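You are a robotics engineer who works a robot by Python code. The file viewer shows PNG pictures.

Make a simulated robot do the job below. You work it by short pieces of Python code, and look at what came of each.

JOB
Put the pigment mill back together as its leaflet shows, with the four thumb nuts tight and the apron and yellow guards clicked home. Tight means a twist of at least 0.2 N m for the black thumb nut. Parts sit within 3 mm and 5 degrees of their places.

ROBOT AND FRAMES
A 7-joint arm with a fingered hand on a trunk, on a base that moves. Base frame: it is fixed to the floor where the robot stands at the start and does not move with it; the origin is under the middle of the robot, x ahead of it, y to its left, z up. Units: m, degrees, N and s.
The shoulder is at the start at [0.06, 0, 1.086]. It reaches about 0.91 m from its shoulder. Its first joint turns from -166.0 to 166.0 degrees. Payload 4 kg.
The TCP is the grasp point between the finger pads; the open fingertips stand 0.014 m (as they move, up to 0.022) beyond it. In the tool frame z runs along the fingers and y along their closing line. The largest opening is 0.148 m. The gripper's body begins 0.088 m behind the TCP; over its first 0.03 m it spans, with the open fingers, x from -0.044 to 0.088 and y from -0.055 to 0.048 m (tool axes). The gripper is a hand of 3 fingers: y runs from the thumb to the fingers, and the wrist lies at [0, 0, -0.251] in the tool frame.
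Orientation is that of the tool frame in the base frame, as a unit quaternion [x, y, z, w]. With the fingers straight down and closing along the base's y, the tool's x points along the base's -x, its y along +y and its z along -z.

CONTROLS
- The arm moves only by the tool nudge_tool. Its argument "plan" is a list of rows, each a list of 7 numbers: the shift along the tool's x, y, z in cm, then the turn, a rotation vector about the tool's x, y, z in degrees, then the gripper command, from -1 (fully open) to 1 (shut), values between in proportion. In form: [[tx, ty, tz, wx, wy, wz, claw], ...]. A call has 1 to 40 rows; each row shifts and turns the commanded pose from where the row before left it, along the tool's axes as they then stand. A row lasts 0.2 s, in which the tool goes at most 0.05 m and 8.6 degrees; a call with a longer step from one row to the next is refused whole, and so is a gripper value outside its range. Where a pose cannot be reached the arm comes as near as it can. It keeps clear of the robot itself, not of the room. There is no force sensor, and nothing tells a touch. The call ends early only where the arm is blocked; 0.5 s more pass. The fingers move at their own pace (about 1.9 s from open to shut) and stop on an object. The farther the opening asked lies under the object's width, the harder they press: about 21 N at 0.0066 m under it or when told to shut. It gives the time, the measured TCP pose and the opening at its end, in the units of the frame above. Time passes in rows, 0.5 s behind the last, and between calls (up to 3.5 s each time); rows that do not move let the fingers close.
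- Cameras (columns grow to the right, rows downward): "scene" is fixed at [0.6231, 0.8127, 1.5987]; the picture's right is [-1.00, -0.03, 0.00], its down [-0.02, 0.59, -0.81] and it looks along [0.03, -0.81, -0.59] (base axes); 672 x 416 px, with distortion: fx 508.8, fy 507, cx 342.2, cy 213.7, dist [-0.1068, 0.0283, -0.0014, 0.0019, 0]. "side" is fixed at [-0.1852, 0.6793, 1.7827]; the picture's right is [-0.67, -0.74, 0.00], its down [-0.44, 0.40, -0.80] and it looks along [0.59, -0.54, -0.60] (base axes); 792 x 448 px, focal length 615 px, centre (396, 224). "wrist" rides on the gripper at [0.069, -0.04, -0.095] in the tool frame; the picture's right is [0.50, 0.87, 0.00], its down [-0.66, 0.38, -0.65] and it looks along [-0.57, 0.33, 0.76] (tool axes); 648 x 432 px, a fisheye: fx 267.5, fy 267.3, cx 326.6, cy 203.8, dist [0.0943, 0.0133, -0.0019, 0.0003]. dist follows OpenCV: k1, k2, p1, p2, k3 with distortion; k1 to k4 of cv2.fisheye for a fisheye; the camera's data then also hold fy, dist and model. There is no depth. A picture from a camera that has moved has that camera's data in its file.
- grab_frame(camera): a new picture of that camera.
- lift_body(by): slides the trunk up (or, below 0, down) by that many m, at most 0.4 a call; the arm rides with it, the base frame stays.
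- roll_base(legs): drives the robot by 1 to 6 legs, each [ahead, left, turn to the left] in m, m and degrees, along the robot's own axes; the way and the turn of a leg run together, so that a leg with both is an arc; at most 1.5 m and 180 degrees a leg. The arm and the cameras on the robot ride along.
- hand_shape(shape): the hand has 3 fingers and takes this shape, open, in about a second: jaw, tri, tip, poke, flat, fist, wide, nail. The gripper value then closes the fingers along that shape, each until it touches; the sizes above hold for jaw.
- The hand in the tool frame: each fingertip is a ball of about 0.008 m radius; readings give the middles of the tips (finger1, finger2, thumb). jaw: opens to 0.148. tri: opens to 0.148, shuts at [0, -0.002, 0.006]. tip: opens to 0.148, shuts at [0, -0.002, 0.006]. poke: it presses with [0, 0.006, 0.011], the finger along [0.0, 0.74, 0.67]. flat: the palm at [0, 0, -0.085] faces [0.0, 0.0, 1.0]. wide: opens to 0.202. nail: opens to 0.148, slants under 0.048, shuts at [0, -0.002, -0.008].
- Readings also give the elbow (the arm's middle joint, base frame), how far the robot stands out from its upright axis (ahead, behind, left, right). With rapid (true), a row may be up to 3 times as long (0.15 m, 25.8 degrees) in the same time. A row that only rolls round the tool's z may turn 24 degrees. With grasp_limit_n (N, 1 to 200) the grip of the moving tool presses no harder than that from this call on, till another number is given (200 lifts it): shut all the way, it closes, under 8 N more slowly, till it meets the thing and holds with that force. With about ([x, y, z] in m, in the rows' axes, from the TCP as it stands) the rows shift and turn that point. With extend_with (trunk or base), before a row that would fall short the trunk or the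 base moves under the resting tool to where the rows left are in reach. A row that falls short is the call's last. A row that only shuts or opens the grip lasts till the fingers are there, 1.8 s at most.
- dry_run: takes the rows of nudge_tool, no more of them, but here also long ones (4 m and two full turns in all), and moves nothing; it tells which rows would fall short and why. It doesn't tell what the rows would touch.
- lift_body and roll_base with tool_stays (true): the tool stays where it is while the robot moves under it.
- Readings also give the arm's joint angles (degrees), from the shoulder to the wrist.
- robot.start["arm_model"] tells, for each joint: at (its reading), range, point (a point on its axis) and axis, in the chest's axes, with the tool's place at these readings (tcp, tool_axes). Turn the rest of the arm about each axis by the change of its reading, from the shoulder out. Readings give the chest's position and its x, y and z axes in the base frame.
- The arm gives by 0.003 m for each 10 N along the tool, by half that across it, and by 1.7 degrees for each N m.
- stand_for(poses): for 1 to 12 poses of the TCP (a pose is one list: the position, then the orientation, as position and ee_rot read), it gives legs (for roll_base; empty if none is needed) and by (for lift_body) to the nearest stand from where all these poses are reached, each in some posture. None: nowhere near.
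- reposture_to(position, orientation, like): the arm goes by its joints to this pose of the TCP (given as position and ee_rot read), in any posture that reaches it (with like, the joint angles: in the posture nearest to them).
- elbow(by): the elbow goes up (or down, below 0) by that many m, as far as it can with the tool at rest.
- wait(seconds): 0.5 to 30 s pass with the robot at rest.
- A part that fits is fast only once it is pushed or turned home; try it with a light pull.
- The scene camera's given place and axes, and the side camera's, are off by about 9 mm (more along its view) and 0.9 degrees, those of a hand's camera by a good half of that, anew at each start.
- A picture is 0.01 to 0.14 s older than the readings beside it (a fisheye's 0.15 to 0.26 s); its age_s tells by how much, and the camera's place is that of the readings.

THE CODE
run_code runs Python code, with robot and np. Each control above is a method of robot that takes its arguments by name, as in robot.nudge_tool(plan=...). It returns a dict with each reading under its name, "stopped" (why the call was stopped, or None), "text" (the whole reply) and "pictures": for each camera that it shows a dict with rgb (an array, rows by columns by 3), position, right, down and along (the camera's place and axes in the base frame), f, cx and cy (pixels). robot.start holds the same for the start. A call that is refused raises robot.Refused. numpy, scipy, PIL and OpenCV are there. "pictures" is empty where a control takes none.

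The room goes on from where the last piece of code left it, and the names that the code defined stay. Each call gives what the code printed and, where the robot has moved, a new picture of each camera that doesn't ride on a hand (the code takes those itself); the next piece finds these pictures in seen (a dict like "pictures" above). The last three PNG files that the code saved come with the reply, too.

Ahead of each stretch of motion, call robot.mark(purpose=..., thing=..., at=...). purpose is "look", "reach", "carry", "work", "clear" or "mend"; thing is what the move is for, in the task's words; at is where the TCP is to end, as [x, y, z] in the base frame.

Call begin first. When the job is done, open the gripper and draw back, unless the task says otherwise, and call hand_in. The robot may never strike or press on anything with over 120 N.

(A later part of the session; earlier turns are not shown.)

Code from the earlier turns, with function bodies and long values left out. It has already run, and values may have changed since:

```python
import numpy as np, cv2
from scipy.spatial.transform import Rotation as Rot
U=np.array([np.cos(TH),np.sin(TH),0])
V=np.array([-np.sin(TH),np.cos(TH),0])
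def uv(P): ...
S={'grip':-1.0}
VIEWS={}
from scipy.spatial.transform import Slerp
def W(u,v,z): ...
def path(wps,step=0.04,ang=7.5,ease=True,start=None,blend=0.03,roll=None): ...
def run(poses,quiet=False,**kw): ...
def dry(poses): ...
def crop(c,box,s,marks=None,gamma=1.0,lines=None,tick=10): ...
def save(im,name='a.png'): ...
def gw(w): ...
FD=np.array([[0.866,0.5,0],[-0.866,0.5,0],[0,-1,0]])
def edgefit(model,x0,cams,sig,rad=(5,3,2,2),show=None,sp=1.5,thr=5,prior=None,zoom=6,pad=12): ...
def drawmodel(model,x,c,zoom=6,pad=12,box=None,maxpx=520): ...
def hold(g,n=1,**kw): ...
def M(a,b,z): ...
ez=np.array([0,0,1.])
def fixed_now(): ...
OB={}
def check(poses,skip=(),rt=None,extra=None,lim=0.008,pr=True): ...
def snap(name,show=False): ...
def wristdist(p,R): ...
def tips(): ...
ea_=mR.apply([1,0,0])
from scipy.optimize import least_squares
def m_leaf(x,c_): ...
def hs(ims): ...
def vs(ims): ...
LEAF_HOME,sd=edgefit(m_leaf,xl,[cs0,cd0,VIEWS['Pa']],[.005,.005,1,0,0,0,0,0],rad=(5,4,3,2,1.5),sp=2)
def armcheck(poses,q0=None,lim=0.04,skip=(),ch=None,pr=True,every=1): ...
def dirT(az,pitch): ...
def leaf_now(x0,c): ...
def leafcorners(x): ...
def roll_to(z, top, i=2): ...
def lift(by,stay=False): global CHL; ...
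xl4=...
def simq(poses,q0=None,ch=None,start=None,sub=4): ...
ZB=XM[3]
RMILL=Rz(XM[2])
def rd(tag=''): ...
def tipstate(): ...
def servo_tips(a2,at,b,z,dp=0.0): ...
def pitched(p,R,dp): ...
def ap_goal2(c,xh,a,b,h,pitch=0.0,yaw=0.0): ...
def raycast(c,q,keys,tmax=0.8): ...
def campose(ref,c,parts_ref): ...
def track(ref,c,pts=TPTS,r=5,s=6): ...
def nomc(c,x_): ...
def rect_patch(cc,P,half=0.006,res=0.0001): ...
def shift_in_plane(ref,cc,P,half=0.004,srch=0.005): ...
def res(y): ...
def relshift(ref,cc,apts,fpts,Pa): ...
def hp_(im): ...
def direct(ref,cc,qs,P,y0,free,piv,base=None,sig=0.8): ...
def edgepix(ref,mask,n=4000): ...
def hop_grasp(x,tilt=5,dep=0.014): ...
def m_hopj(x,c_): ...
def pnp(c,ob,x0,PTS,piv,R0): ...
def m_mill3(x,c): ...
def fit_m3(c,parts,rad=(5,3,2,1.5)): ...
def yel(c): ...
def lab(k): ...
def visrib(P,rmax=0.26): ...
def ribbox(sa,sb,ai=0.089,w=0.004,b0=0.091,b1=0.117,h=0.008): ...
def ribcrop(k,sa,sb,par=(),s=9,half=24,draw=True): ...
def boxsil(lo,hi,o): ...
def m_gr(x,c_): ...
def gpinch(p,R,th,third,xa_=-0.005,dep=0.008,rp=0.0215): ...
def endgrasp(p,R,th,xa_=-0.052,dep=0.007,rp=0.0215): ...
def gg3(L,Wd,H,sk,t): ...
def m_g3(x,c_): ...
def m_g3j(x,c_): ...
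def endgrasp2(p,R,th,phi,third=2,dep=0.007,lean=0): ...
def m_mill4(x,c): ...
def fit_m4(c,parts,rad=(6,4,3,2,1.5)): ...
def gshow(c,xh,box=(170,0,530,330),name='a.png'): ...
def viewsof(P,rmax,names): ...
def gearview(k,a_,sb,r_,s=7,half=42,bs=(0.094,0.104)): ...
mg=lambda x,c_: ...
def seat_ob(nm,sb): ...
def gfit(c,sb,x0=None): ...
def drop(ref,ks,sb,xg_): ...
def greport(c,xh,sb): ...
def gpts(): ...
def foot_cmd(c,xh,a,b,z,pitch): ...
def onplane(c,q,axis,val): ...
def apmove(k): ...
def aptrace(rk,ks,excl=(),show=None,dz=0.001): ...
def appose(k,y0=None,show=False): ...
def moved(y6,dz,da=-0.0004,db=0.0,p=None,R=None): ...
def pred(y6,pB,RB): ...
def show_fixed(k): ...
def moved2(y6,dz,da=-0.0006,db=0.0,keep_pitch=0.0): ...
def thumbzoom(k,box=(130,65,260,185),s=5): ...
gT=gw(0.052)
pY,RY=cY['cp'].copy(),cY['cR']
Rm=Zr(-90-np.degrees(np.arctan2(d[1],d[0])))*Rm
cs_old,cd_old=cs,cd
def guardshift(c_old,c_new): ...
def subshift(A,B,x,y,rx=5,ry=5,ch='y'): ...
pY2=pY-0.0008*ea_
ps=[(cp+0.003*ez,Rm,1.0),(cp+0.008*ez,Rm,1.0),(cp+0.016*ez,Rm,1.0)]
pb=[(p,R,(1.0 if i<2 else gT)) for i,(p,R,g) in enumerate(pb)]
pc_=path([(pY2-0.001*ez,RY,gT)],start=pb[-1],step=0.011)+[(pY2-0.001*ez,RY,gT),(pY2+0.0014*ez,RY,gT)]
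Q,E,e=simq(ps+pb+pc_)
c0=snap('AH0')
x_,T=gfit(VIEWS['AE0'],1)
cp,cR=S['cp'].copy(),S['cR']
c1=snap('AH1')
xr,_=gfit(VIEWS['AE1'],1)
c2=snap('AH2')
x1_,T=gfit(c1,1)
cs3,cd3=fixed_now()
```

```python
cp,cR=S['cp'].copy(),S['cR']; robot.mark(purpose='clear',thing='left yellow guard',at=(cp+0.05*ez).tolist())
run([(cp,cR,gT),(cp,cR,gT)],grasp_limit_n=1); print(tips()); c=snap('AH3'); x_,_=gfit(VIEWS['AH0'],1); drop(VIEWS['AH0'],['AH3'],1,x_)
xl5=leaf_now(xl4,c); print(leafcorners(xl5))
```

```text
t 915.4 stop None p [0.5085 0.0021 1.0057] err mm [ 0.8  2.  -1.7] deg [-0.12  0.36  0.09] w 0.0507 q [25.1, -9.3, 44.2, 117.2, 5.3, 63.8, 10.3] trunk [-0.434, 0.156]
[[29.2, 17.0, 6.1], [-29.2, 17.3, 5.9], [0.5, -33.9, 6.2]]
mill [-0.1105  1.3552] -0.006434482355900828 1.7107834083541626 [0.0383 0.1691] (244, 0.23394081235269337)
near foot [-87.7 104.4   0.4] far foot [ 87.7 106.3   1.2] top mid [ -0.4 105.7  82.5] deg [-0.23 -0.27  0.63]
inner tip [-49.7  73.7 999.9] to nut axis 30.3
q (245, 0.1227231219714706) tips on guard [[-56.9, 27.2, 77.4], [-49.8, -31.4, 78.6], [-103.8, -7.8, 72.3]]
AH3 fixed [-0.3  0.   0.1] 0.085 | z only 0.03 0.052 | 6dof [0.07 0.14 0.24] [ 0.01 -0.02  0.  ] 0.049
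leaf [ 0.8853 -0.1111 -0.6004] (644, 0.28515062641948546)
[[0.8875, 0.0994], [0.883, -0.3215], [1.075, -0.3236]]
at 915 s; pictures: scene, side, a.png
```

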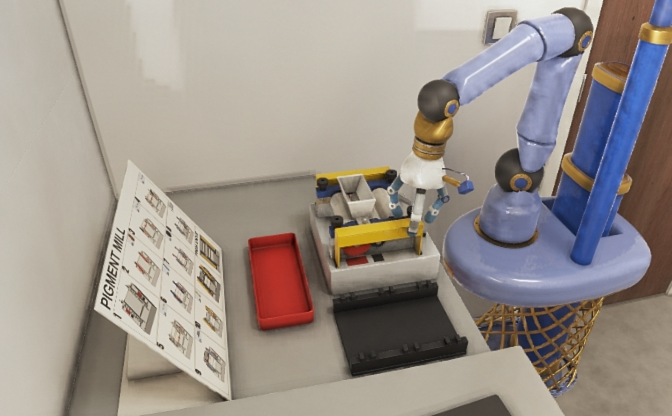

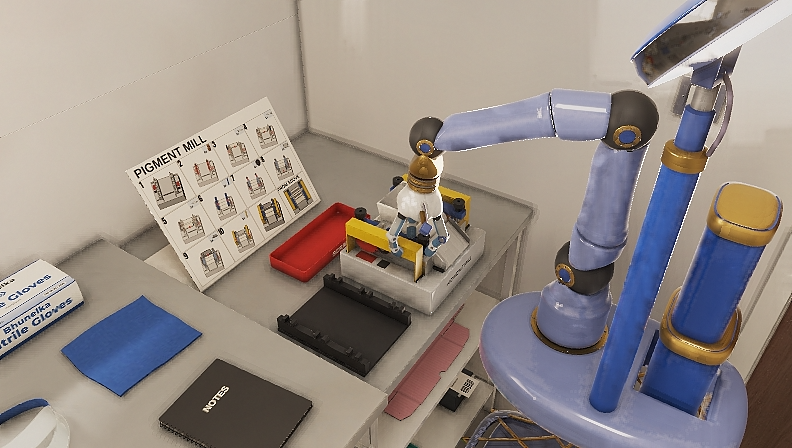

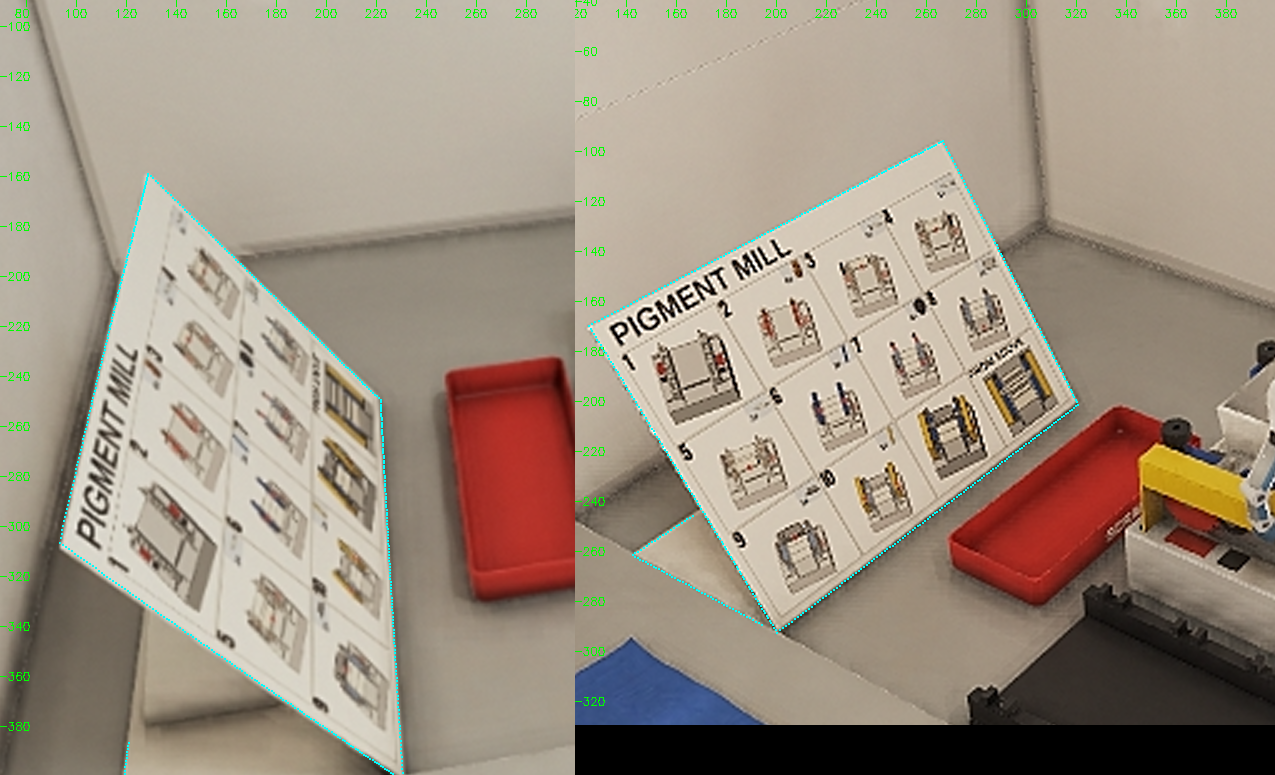

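```python
DL,RHO=0.088,0.22
def leafsim(x,cpath,s,DL=DL,RHO=RHO):
    th=np.radians(x[2]); Rr=lambda t:np.array([[np.cos(t),-np.sin(t)],[np.sin(t),np.cos(t)]]); c=np.array(x[:2])+Rr(th)@[DL,0]; rb=np.array([s*np.cos(np.radians(60.3))-DL,0.2105]); out=[]; worst=0
    p=np.zeros(2)
    for q in cpath:
        d=(np.array(q)-p)/20
        for _ in range(20):
            r=Rr(th)@rb; w=(r[0]*d[1]-r[1]*d[0])/(RHO**2+r@r); v=d-w*np.array([-r[1],r[0]]); c=c+v; th+=w
            f=Rr(-th)@v; worst=max(worst,abs(np.degrees(np.arctan2(f[0],-f[1]))))
        p=np.array(q); o=x.copy(); o[:2]=c-Rr(th)@[DL,0]; o[2]=np.degrees(th); out.append(o)
    return out,worst
sL=0.14
def cost(z):
    o,w=leafsim(xl5,[(z[0],-0.08),(z[1],-0.17),(z[2],z[3])],sL); e=o[-1][:3]-[0.874,-0.373,2.85]
    return np.r_[e[0]/0.005,e[1]/0.002,e[2]/2.0,max(w-12,0)/2,z[0]/0.02,(z[1]-z[0])/0.03,(z[2]-z[1])/0.03]
so=least_squares(cost,[0.01,0.0,-0.02,-0.26]); z=so.x; CP=[(z[0],-0.08),(z[1],-0.17),(z[2],z[3])]; o,w=leafsim(xl5,CP,sL); print(np.round(z,4),w); print([np.round(k[:3],3).tolist() for k in o])
for dl,rh in ((0.06,0.14),(0.075,0.18),(0.1,0.23)): print(dl,np.round(leafsim(xl5,CP,sL,dl,rh)[0][-1][:3],3))
lp,lR,_,_=OB['leaf']; PeL=lp+lR.apply([-0.2105,sL,-0.002]); nL=lR.apply([0,0,1.]); print(np.round(uv(PeL),4),np.round(uv(nL),2))
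def push_pose(Pt,az,pi_,r,ro=0):
    R=roll_to(dirT(az,pi_),-ez,2)*Rot.from_euler('z',ro,degrees=True); return (Pt-R.apply(FD[2]*r+[0,0,0.006]),R,gw(2*(r-0.008)))
for az,pi_,r,ro in ((15,-10,0.06,0),(15,-10,0.06,20),(15,-10,0.06,-20),(20,-8,0.06,20),(20,-8,0.06,-20),(20,-12,0.07,25),(20,-12,0.07,-25)):
    p,R,g=push_pose(PeL-0.005*nL+0.010*V,az,pi_,r,ro); T=p+R.apply(FD*r+[0,0,0.006]); print(az,pi_,r,ro,'wrist',round(wristdist(p,R),3),np.round(uv(p-R.apply([0,0,0.251])),3),'tips to plane',np.round((T-PeL)@nL*1000),'v',np.round((T-PeL)@V*1000))
```

```text
[ 0.0224  0.0086 -0.0239 -0.2557] 12.420764666177787
[[0.899, -0.188, -2.889], [0.894, -0.281, -0.425], [0.883, -0.373, 5.17]]
0.06 [ 0.855 -0.365 -2.256]
0.075 [ 0.874 -0.371  2.832]
0.1 [ 0.89  -0.375  7.201]
[0.9586 0.0987 0.9735] [-0.87  0.01  0.5 ]
15 -10 0.06 0 wrist 0.638 [0.729 0.046 1.075] tips to plane [38. 14. -5.] v [ 64. -36.  10.]
15 -10 0.06 20 wrist 0.632 [0.733 0.026 1.071] tips to plane [34. -1. -5.] v [ 32. -64.  10.]
15 -10 0.06 -20 wrist 0.642 [0.723 0.065 1.071] tips to plane [37. 26. -5.] v [90. -3. 10.]
20 -8 0.06 20 wrist 0.626 [0.738 0.005 1.063] tips to plane [39. -4. -5.] v [ 32. -62.  10.]
20 -8 0.06 -20 wrist 0.631 [0.724 0.044 1.063] tips to plane [45. 28. -5.] v [88. -2. 10.]
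20 -12 0.07 25 wrist 0.636 [ 0.749 -0.001  1.087] tips to plane [ 36. -13.  -5.] v [ 28. -78.  10.]
20 -12 0.07 -25 wrist 0.644 [0.729 0.055 1.087] tips to plane [47. 30. -5.] v [108.   9.  10.]
at 915 s; pictures: none, as the robot has not moved
```

```python
rP=0.06; cp,cR=S['cp'].copy(),S['cR']; Pc=PeL-0.005*nL
def mk(az0,pi0,az1,pi1,ro):
    pre=push_pose(Pc+0.026*V-0.05*U+0.02*ez,az0+2,pi0-4,rP,ro); at=push_pose(Pc+0.024*V,az0,pi0,rP,ro); gP=at[2]
    mid=(W(0.60,-0.04,1.095),Slerp([0,1],Rot.concatenate([cR,pre[1]]))(0.38),gP)
    A=path([(cp+0.055*ez-0.003*ea_,cR,gT),mid,pre],step=0.04,ang=7.0,blend=0.06); A=[(cp+0.007*ez,cR,gT)]+A
    B=path([at],start=A[-1],step=0.02)
    w=[push_pose(Pc+0.009*V,az0,pi0,rP,ro)]+[push_pose(Pc+(0.009+dv)*V+du*U,az0+(az1-az0)*dv/-0.256,pi0+(pi1-pi0)*dv/-0.256,rP,ro) for du,dv in CP]
    C=path(w,start=B[-1],step=0.02,blend=0.03); return A,B,C,w
for prm in ((18,-12,8,-16,-10),(24,-12,8,-18,-18)):
    A,B,C,w=mk(*prm); print(prm,len(A),len(B),len(C)); Q,E,e=simq(A+B+C,sub=2); print('err',e); print(np.round(Q[::3]).astype(int).tolist()); print('max joint step',np.abs(np.diff(Q,axis=0)).max(0).round(0))
    check(A+B,lim=0.02); check(C,skip=('leaf','plate','gusset'),lim=0.04); armcheck(A+B+C,skip=('leaf','plate','gusset'),lim=0.06)
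```

```text
(18, -12, 8, -16, -10) 17 4 15
err 3.7473651976763183e-06
[[25, -10, 44, 117, 6, 64, 10], [25, -10, 46, 107, 4, 66, 11], [22, 0, 56, 103, -16, 48, 27], [5, 17, 48, 96, -52, 38, 50], [-9, 32, 35, 84, -80, 30, 68], [-18, 50, 28, 61, -105, 23, 81], [-21, 60, 26, 48, -109, 21, 81], [-21, 64, 26, 41, -111, 19, 82], [-15, 61, 25, 47, -116, 18, 88], [-8, 57, 27, 55, -124, 18, 95], [0, 52, 31, 66, -133, 20, 103], [9, 48, 36, 76, -141, 22, 109]]
max joint step [ 6.  7.  4.  9. 13.  6.  9.]
clearance mm {'studNL': (20.0, 0), 'leaf': (5.7, 20), 'barLs': (14.5, 0), 'NFL': (7.0, 0), 'gL': (7.4, 0), 'gL_a': (8.6, 0)}
clearance mm {}
arm clearance {'studNL': (58, 20), 'NFL': (41, 20), 'hopS3': (59, 35), 'gL': (51, 20), 'gL_a': (52, 20)} ik err mm 0.0 q end [  13.   46.   37.   81. -143.   22.  112.]
(24, -12, 8, -18, -18) 17 4 15
err 5.81657949967303e-06
[[25, -10, 44, 117, 6, 64, 10], [24, -10, 45, 108, 4, 66, 10], [22, -2, 54, 103, -13, 47, 20], [6, 16, 48, 97, -48, 35, 41], [-8, 31, 34, 85, -78, 24, 58], [-16, 50, 28, 63, -108, 16, 74], [-18, 59, 27, 50, -115, 14, 76], [-18, 64, 28, 44, -119, 13, 78], [-13, 61, 28, 48, -120, 13, 80], [-7, 57, 30, 55, -124, 15, 84], [0, 53, 33, 65, -129, 17, 89], [8, 48, 36, 75, -134, 20, 95]]
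max joint step [ 6.  7.  5.  9. 13.  6.  8.]
clearance mm {'studNL': (20.0, 0), 'leaf': (7.8, 20), 'barLs': (14.5, 0), 'NFL': (7.0, 0), 'gL': (7.4, 0), 'gL_a': (8.6, 0)}
clearance mm {}
arm clearance {'NFL': (45, 20), 'gL': (56, 20), 'gL_a': (57, 20)} ik err mm 0.0 q end [  12.   46.   37.   79. -135.   21.   97.]
at 915 s; pictures: none, as the robot has not moved
```

```python
robot.mark(purpose='clear',thing='left yellow guard',at=(S['p']+0.11*ez).tolist())
lift(0.11); cp,cR=S['cp'].copy(),S['cR']
def mk(az0,pi0,az1,pi1,ro):
    pre=push_pose(Pc+0.028*V-0.05*U+0.02*ez,az0+2,pi0-4,rP,ro); at=push_pose(Pc+0.026*V,az0,pi0,rP,ro); gP=at[2]
    mid=(W(0.64,-0.01,1.115),Slerp([0,1],Rot.concatenate([cR,pre[1]]))(0.42),gP)
    A=path([mid,pre],step=0.04,ang=7.0,blend=0.08)
    B=path([at],start=A[-1],step=0.02)
    w=[push_pose(Pc+0.009*V,az0,pi0,rP,ro)]+[push_pose(Pc+(0.009+dv)*V+du*U,az0+(az1-az0)*dv/-0.256,pi0+(pi1-pi0)*dv/-0.256,rP,ro) for du,dv in CP]
    C=path(w,start=B[-1],step=0.02,blend=0.03); return A,B,C,w
for prm in ((22,-13,8,-18,-18),):
    A,B,C,w=mk(*prm); print(prm,len(A),len(B),len(C)); Q,E,e=simq(A+B+C,sub=2); print('err',e); print(np.round(Q[::3]).astype(int).tolist()); print(np.round(E[::3],2).tolist()); print('max joint step',np.abs(np.diff(Q,axis=0)).max(0).round(0))
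    check(A+B,lim=0.04); check(C,skip=('leaf','plate','gusset'),lim=0.05); armcheck(A+B+C,skip=('leaf','plate','gusset'),lim=0.1); print(dry(A+B+C))
c=snap('AI0'); save(crop(c,(0,0,648,432),2,tick=50),'a.png')
```

```text
t 917.3 stop None p [0.5077 0.0003 1.1163] err mm [-0.   0.2 -1.1] deg [-0.29  0.33  0.14] w 0.0507 q [25.8, -9.4, 44.7, 117.5, 5.5, 63.6, 10.0] trunk [-0.544, 0.046]
[0.1837, -0.2239, 1.1097] [ 0.1833 -0.2229  1.1109]
(22, -13, 8, -18, -18) 15 4 16
err 4.19378772523483e-06
[[26, -8, 46, 117, 4, 60, 12], [19, 5, 53, 112, -20, 44, 31], [1, 19, 43, 105, -55, 33, 54], [-12, 33, 30, 95, -91, 25, 78], [-14, 52, 30, 76, -127, 25, 96], [-16, 65, 32, 58, -141, 23, 99], [-19, 75, 30, 41, -142, 19, 98], [-13, 72, 33, 49, -149, 21, 103], [-9, 70, 33, 52, -149, 21, 104], [-2, 66, 34, 62, -152, 24, 107], [5, 62, 36, 72, -155, 27, 110], [11, 57, 37, 81, -157, 30, 113]]
[[0.17, -0.23, 1.45], [0.23, -0.25, 1.44], [0.31, -0.24, 1.42], [0.38, -0.2, 1.38], [0.45, -0.17, 1.29], [0.48, -0.15, 1.22], [0.48, -0.14, 1.17], [0.49, -0.17, 1.19], [0.5, -0.19, 1.2], [0.49, -0.23, 1.22], [0.49, -0.27, 1.25], [0.47, -0.3, 1.27]]
max joint step [ 6.  8.  5. 10. 13.  6.  9.]
clearance mm {'leaf': (10.3, 18)}
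clearance mm {}
arm clearance {'studFL': (84, 34), 'barLs': (88, 34), 'NRL': (67, 34), 'hopS1': (98, 34), 'hopS2': (87, 34), 'hopS3': (77, 34), 'gL': (78, 34), 'gL_b': (79, 34)} ik err mm 0.0 q end [  13.   57.   38.   82. -157.   30.  113.]
dry: every row is in reach
fingertips at the last pose, as now bent (base frame): [[0.941, 0.166, 1.029], [0.969, 0.118, 1.046], [0.947, 0.121, 0.992]]
every row is in reach
fingertips at the last pose, as now bent (base frame): [[0.941, 0.166, 1.029], [0.969, 0.118, 1.046], [0.947, 0.121, 0.992]]
at 917 s; pictures: scene, side, a.png
```

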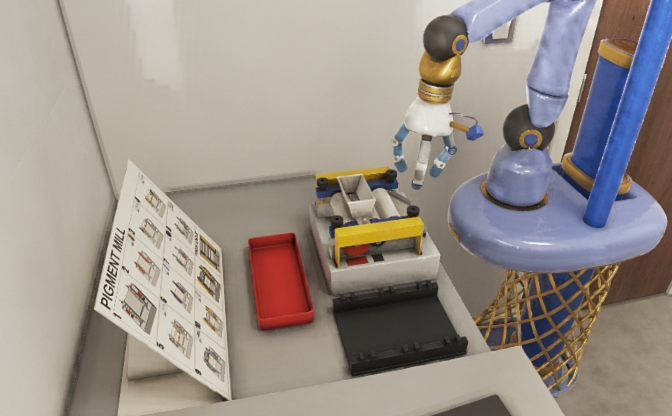

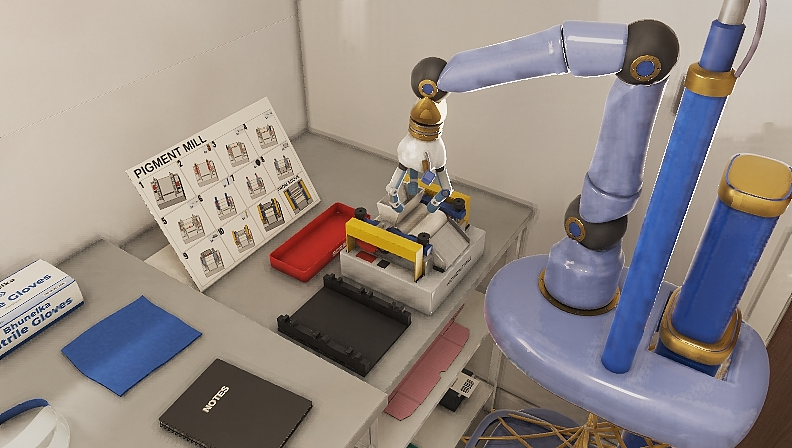

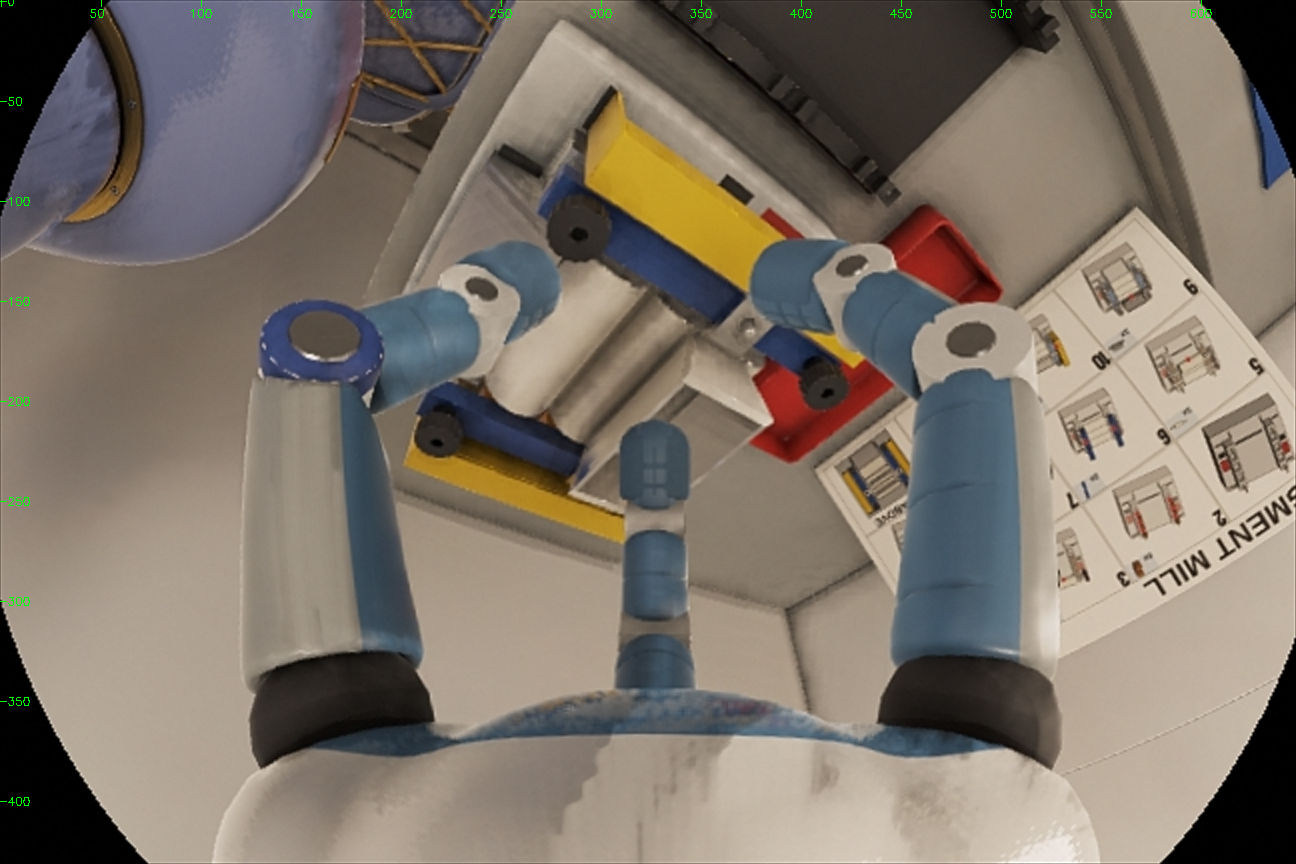

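```python
robot.mark(purpose='reach',thing='leaflet stand (left edge, to put it back)',at=B[-1][0].tolist())
run(A+[A[-1]]*2,grasp_limit_n=200); print(tips(),S['r']['elbow'])
c=snap('AI1'); xl5=leaf_now(xl5,c); lp,lR,_,_=OB['leaf']; PeL2=lp+lR.apply([-0.2105,sL,-0.002]); print(np.round(uv(PeL2),4),np.round(uv(PeL),4))
xw,sd=edgefit(m_leaf,xl5,[c],[.01,.01,1,0,0,0,0,0],rad=(9,6,4,3,2,1.5),sp=2); print('wrist only',xw[:3],edgefit.q)
save(drawmodel(m_leaf,xl5,c,2,box=(0,0,648,432),maxpx=1300),'b.png')
```

```text
t 920.9 stop None p [0.8412 0.3901 1.0447] err mm [-0.7  1.4 -2.7] deg [-0.26  0.68  0.06] w 0.1013 q [-17.2, 63.1, 29.7, 59.6, -138.1, 21.8, 99.0] trunk [-0.544, 0.046]
[[52.0, 29.7, 5.7], [-51.6, 30.0, 5.9], [0.2, -60.1, 5.1]] [0.4985, -0.0213, 1.2332]
leaf [ 0.8856 -0.1127 -0.5723] (595, 0.2658687647028091)
[0.9589 0.0971 0.9735] [0.9586 0.0987 0.9735]
wrist only [ 0.8914 -0.1133 -0.382 ] (145, 0.18927315137596679)
at 921 s; pictures: scene, side, a.png, b.png
```

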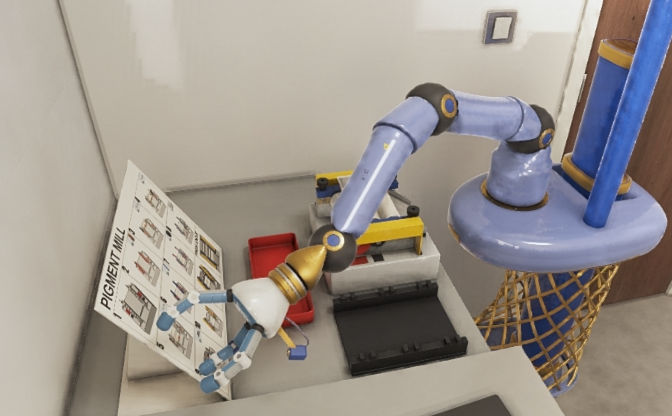

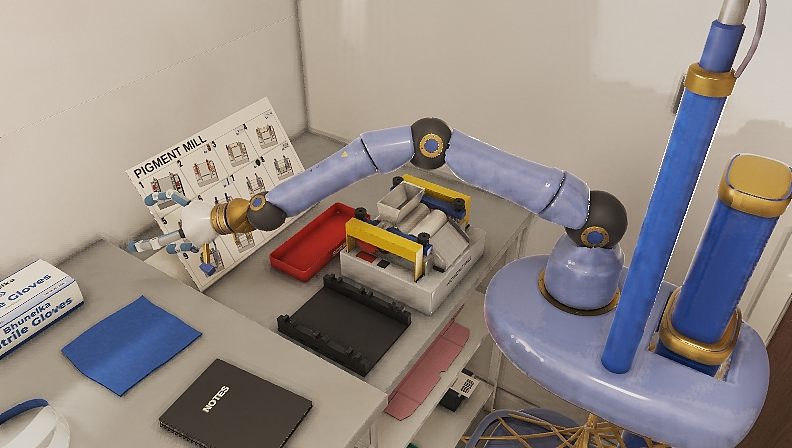

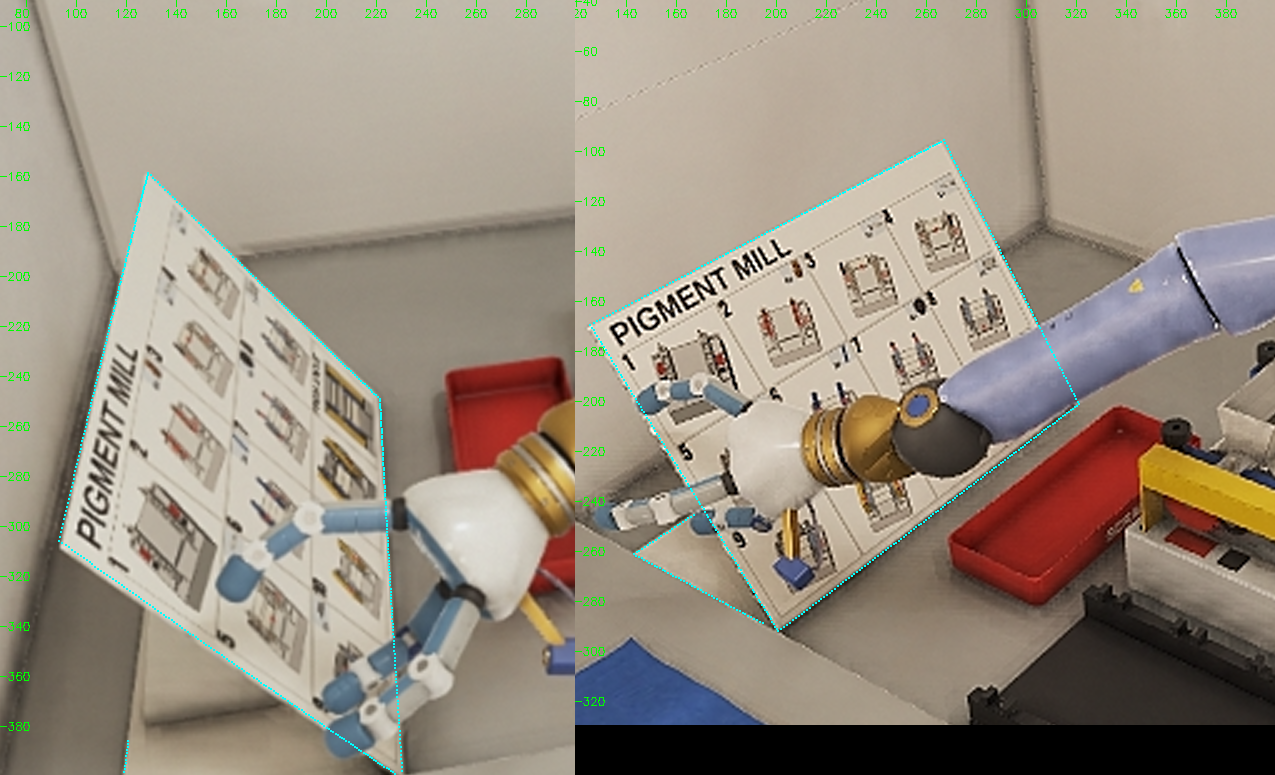

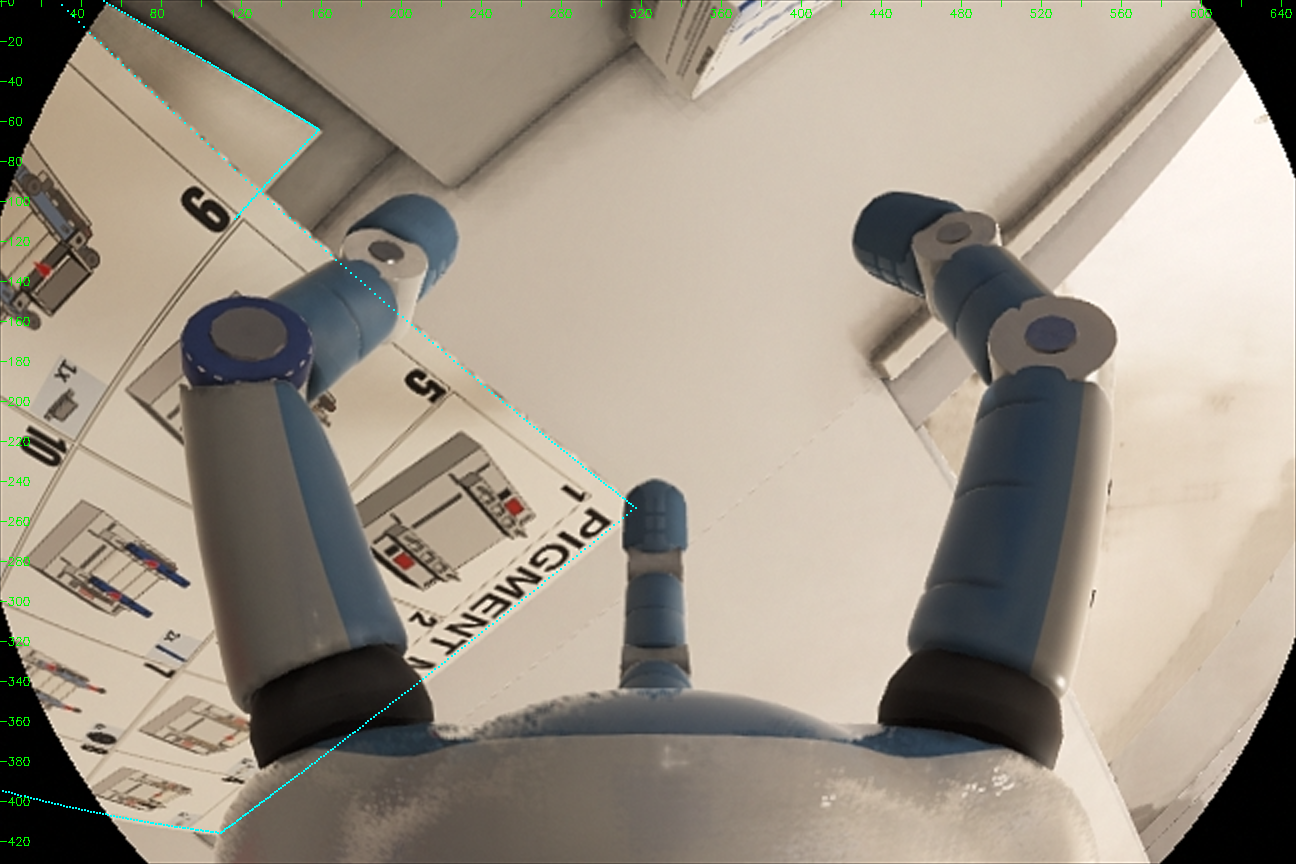

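```python
Pc=PeL-0.006*nL+0.004*U-0.002*V; az0,pi0,az1,pi1,ro=22,-13,6,-18,-18
at=push_pose(Pc+0.026*V,az0,pi0,rP,ro); B=path([at],step=0.02)
pw=lambda du,dv:push_pose(Pc+(0.009+dv)*V+du*U,az0+(az1-az0)*dv/-0.256,pi0+(pi1-pi0)*dv/-0.256,rP,ro)
w=[pw(0,0),pw(0.021,-0.075),pw(0.015,-0.135)]
C=path(w,start=B[-1],step=0.016,blend=0.03); Q,E,e=simq(B+C,sub=2); print(e,np.round(Q[-1]),Q[:,3].min()); check(B,lim=0.02); armcheck(B+C,skip=('leaf','plate','gusset'),lim=0.08); t=dry(B+C)
if 'every row' in t and e<0.001:
    run(B,quiet=True); robot.mark(purpose='carry',thing='leaflet stand (back to its place)',at=w[-1][0].tolist()); run(C+[C[-1]]*2); print(tips(),S['r']['elbow'])
    x0=leafsim(xl5,[(0.021,-0.075),(0.015,-0.135)],sL)[0][-1]; print('model',x0[:3]); c=snap('AI2'); xl6=leaf_now(x0,c); print(leafcorners(xl6))
    save(drawmodel(m_leaf,xl6,c,2,box=(0,0,648,432),maxpx=1300),'b.png')
```

```text
2.26253644409328e-06 [  -4.   66.   32.   59. -150.   23.  106.] 38.7756099843387
clearance mm {'leaf': (7.8, 3)}
arm clearance {} ik err mm 0.0 q end [  -4.   66.   32.   59. -150.   23.  106.]
dry: every row is in reach
fingertips at the last pose, as now bent (base frame): [[0.933, 0.314, 1.034], [0.989, 0.232, 1.065], [0.954, 0.237, 0.968]]
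t 924.7 stop None p [0.9535 0.2592 1.023 ] err mm [-0.3  2.3 -4.1] deg [-0.03  0.5   0.15] w 0.1045 q [-4.2, 66.3, 31.6, 59.1, -149.2, 22.7, 106.5] trunk [-0.544, 0.046]
[[52.0, 29.7, 5.7], [-51.6, 30.0, 5.9], [0.2, -60.1, 5.1]] [0.5382, -0.0806, 1.2141]
model [ 0.8972 -0.2465 -1.528 ]
leaf [ 0.9024 -0.248  -1.9284] (627, 0.3118527432071068)
[[0.9095, -0.0376], [0.8953, -0.4584], [1.0872, -0.4649]]
at 925 s; pictures: scene, side, a.png, b.png
```

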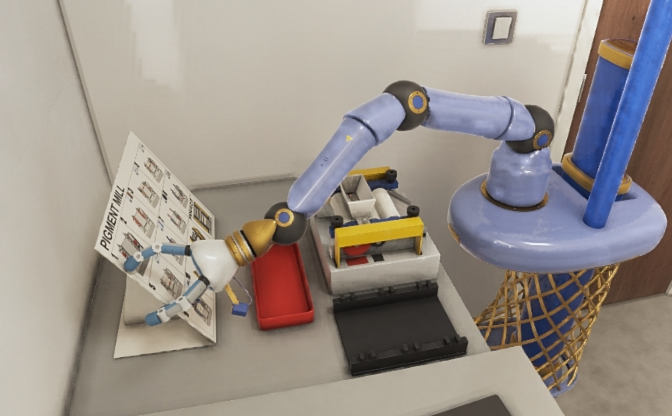

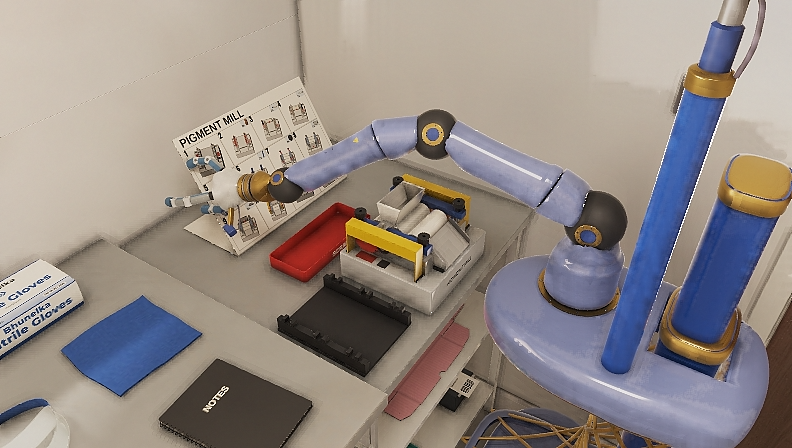

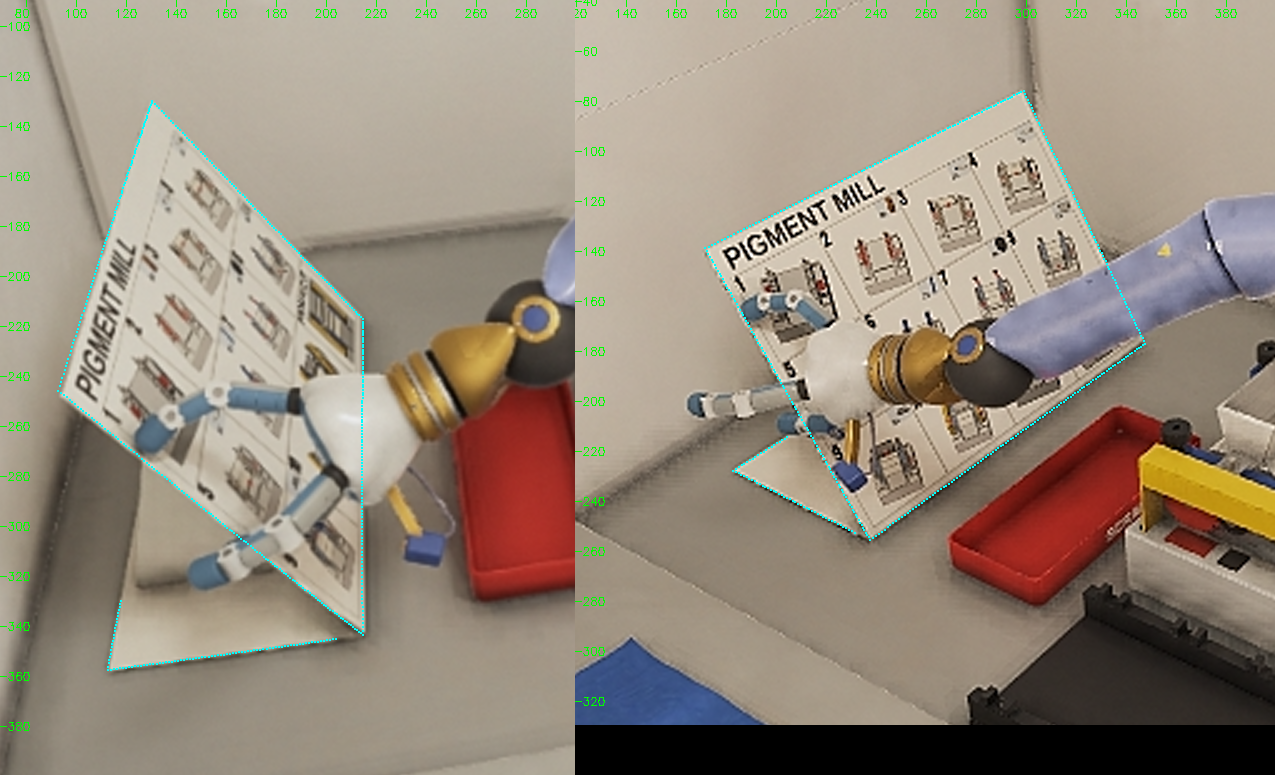

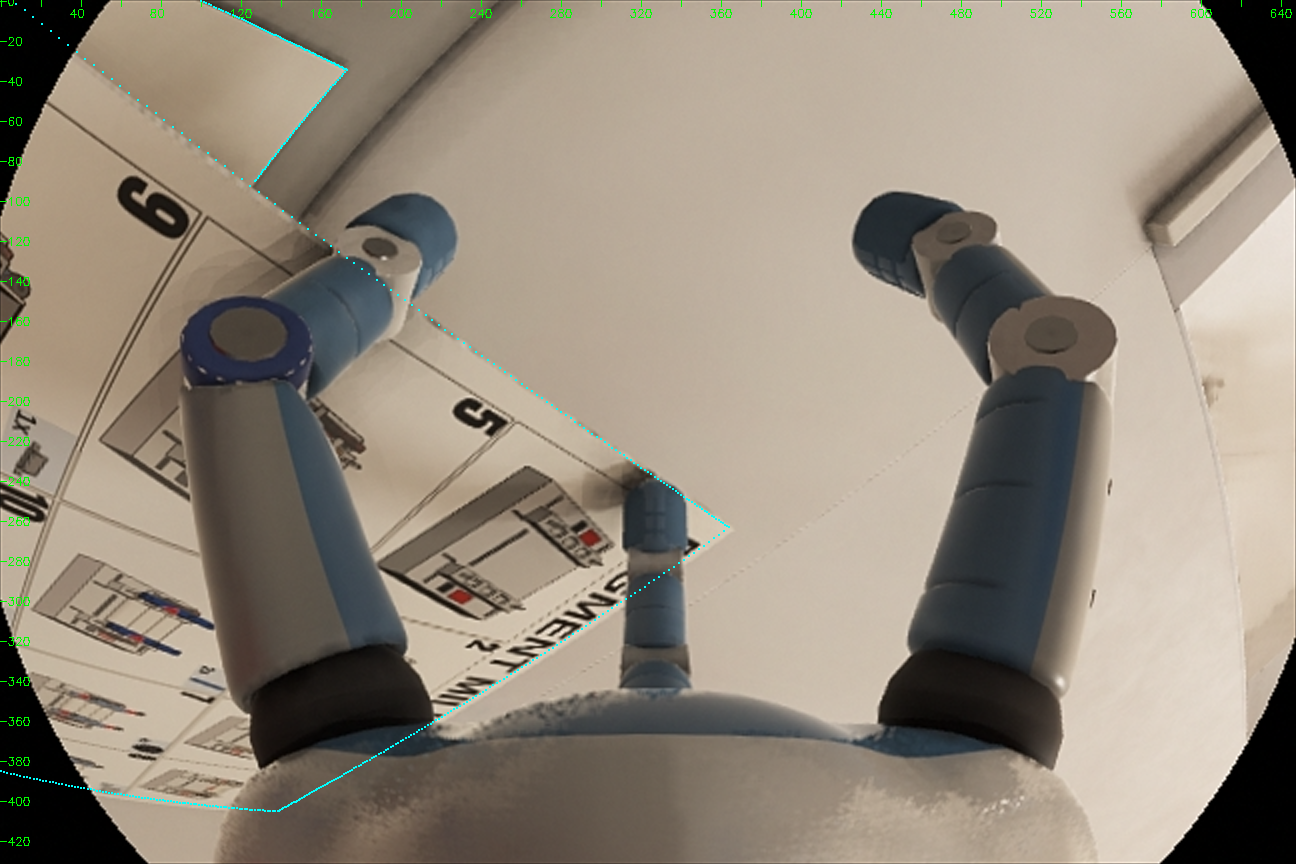

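```python
for du in (-0.03,-0.04,-0.05):
    o,wst=leafsim(xl6,[(du*0.55,-0.06),(du,-0.119)],sL,DL=0.084); print(du,np.round(o[-1][:3],3),round(wst),leafcorners(o[-1]))
du=-0.046; pw2=lambda d_,v_,az,pi_:push_pose(Pc+(0.009-0.135+v_)*V+(0.015+d_)*U,az,pi_,rP,ro)
w=[pw2(du*0.55,-0.06,10,-15.6),pw2(du,-0.119,7,-15.6)]; C=path(w,step=0.014,blend=0.03)
Q,E,e=simq(C,sub=2); print(e,np.round(Q[-1])); armcheck(C,skip=('leaf','plate','gusset'),lim=0.09); check(C,skip=('leaf','plate','gusset'),lim=0.06); t=dry(C)
if 'every row' in t and e<0.001:
    robot.mark(purpose='carry',thing='leaflet stand (back to its place)',at=w[-1][0].tolist()); run(C+[C[-1]]*2); print(tips(),S['r']['elbow'])
    x0=leafsim(xl6,[(du*0.55,-0.06),(du,-0.119)],sL,DL=0.084)[0][-1]; c=snap('AI3'); xl7=leaf_now(x0,c); print(leafcorners(xl7),leafcorners(LEAF_HOME))
    save(drawmodel(m_leaf,xl7,c,2,box=(0,0,648,432),maxpx=1300),'b.png')
```

```text
-0.03 [ 0.891 -0.373  3.181] 7 [[0.8796, -0.1629], [0.9029, -0.5832], [1.0946, -0.5726]]
-0.04 [ 0.887 -0.374  4.665] 10 [[0.8697, -0.1647], [0.9039, -0.5843], [1.0953, -0.5686]]
-0.05 [ 0.882 -0.376  6.145] 13 [[0.8599, -0.1665], [0.9049, -0.585], [1.0958, -0.5645]]
8.478485079450087e-07 [  12.   57.   37.   84. -161.   35.  118.]
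arm clearance {'studFL': (72, 10), 'seatR0_g1': (90, 10), 'barLs': (76, 10), 'NRL': (54, 10), 'hopS1': (87, 10), 'hopS2': (76, 10), 'hopS3': (66, 10), 'gL': (66, 10), 'gL_b': (66, 10)} ik err mm 0.0 q end [  12.   57.   37.   84. -161.   35.  118.]
clearance mm {'NRL': (58.3, 10)}
dry: every row is in reach
fingertips at the last pose, as now bent (base frame): [[0.929, 0.189, 1.035], [0.975, 0.101, 1.066], [0.941, 0.11, 0.968]]
t 927.4 stop None p [0.9439 0.1309 1.0233] err mm [ 0.   1.1 -3.8] deg [-0.04  0.24  0.43] w 0.1047 q [12.9, 57.4, 38.4, 84.2, -160.9, 34.3, 116.2] trunk [-0.544, 0.046]
[[52.0, 29.7, 5.7], [-51.6, 30.0, 5.9], [-0.2, -60.7, 6.1]] [0.5387, -0.17, 1.2664]
leaf [ 0.8882 -0.3711  4.8736] (577, 0.19962596528257082)
[[0.8703, -0.1614], [0.9061, -0.5809], [1.0974, -0.5645]] [[0.8575, -0.1654], [0.8784, -0.5859], [1.0701, -0.5764]]
at 927 s; pictures: scene, side, a.png, b.png
```

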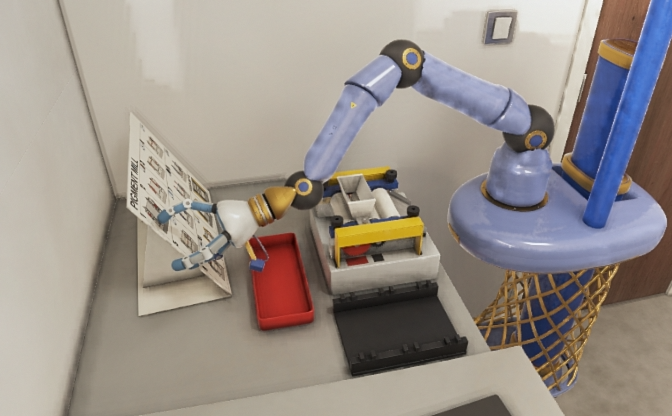

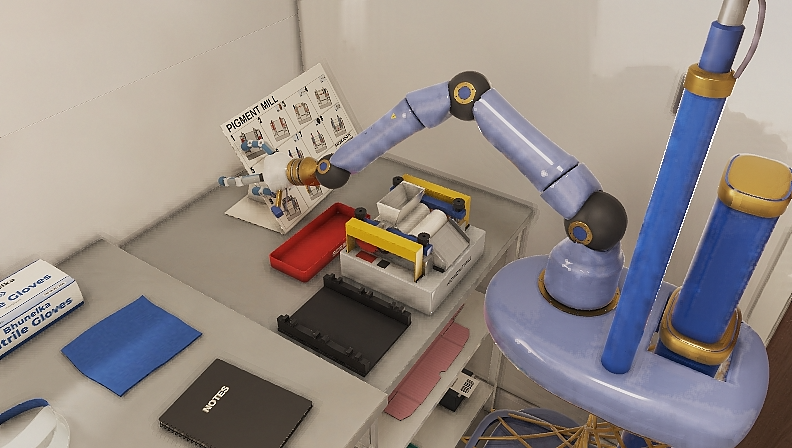

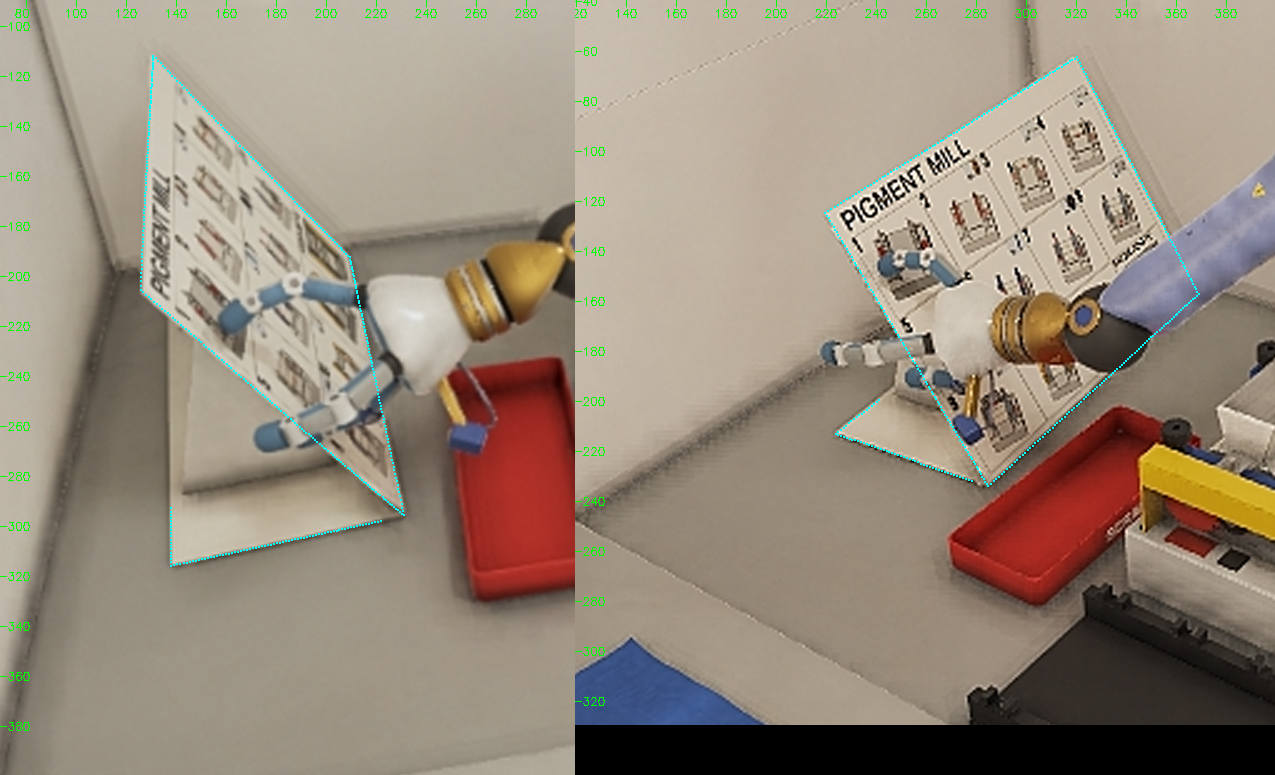

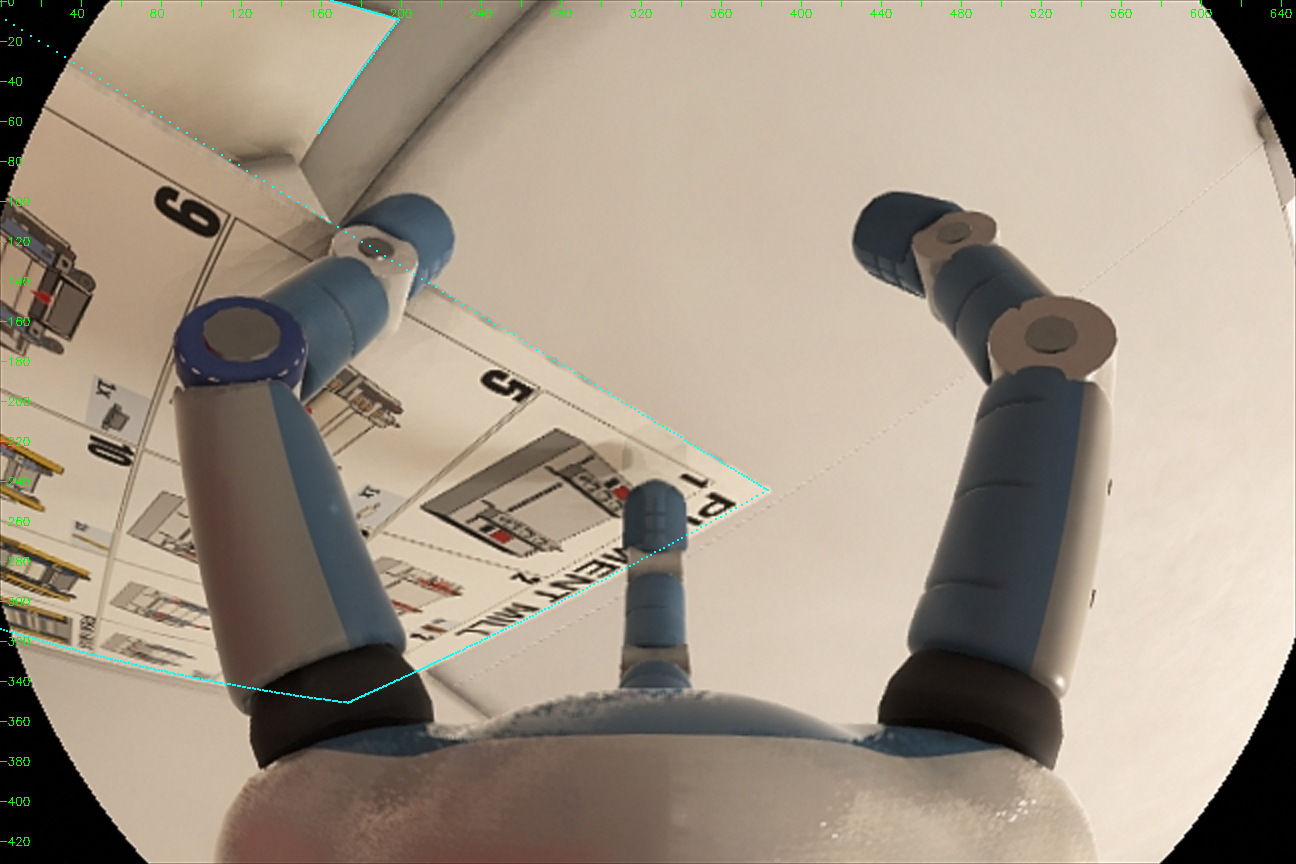

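```python
cp,cR=S['cp'].copy(),S['cR']; Re=roll_to(dirT(16,-16),-ez,2)*Rot.from_euler('z',ro,degrees=True); pe=W(0.80,0.0,1.24)
ps=path([(cp+0.028*V-0.004*U,cR,S['grip']),(cp+0.06*V-0.06*U+0.07*ez,cR,-1.0),(pe,Re,-1.0)],step=0.03,blend=0.03)
Q,E,e=simq(ps,sub=2); print(len(ps),e,np.round(Q[::3]).astype(int).tolist(),np.round(E[-1],2)); check(ps[1:],lim=0.06); armcheck(ps,lim=0.08,skip=('leaf','plate','gusset')); t=dry(ps)
if 'every row' in t and e<0.001:
    robot.mark(purpose='clear',thing='leaflet stand and mill',at=pe.tolist()); run(ps+[ps[-1]]*3); print(S['r']['width'])
    c=snap('AJ0'); xl8=leaf_now(xl7,c); csF,cdF=fixed_now(); st=robot.start['pictures']
    save(vs([hs([crop(st['scene'],(80,90,500,416),2.2,tick=50),crop(csF,(80,90,500,416),2.2,tick=50)]),hs([crop(st['side'],(0,40,560,448),1.65,tick=50),crop(cdF,(0,40,560,448),1.65,tick=50)])]),'b.png')
```

```text
11 1.8501334729580982e-06 [[11, 57, 38, 84, -159, 36, 115], [8, 46, 39, 94, -148, 39, 112], [8, 34, 41, 99, -139, 34, 109], [7, 23, 41, 100, -126, 25, 101]] [ 0.33 -0.26  1.41]
clearance mm {'leaf': (36.3, 0)}
arm clearance {'studFL': (72, 0), 'barLs': (75, 0), 'NRL': (55, 0), 'hopS2': (77, 0), 'hopS3': (67, 0), 'gL': (64, 0), 'gL_b': (65, 0)} ik err mm 0.0 q end [   6.   21.   41.  100. -123.   24.   98.]
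dry: every row is in reach
fingertips at the last pose, as now bent (base frame): [[0.748, 0.272, 1.248], [0.808, 0.192, 1.279], [0.772, 0.195, 1.18]]
t 930.3 stop None p [0.7707 0.2179 1.2376] err mm [ 0.2  2.8 -2.4] deg [-0.07  0.26 -0.04] w 0.1468 q [4.8, 21.3, 40.0, 99.2, -121.9, 23.9, 97.5] trunk [-0.544, 0.046]
0.1468
leaf [ 0.8882 -0.3717  4.8735] (603, 0.2719249172861166)
at 930 s; pictures: scene, side, a.png, b.png
```

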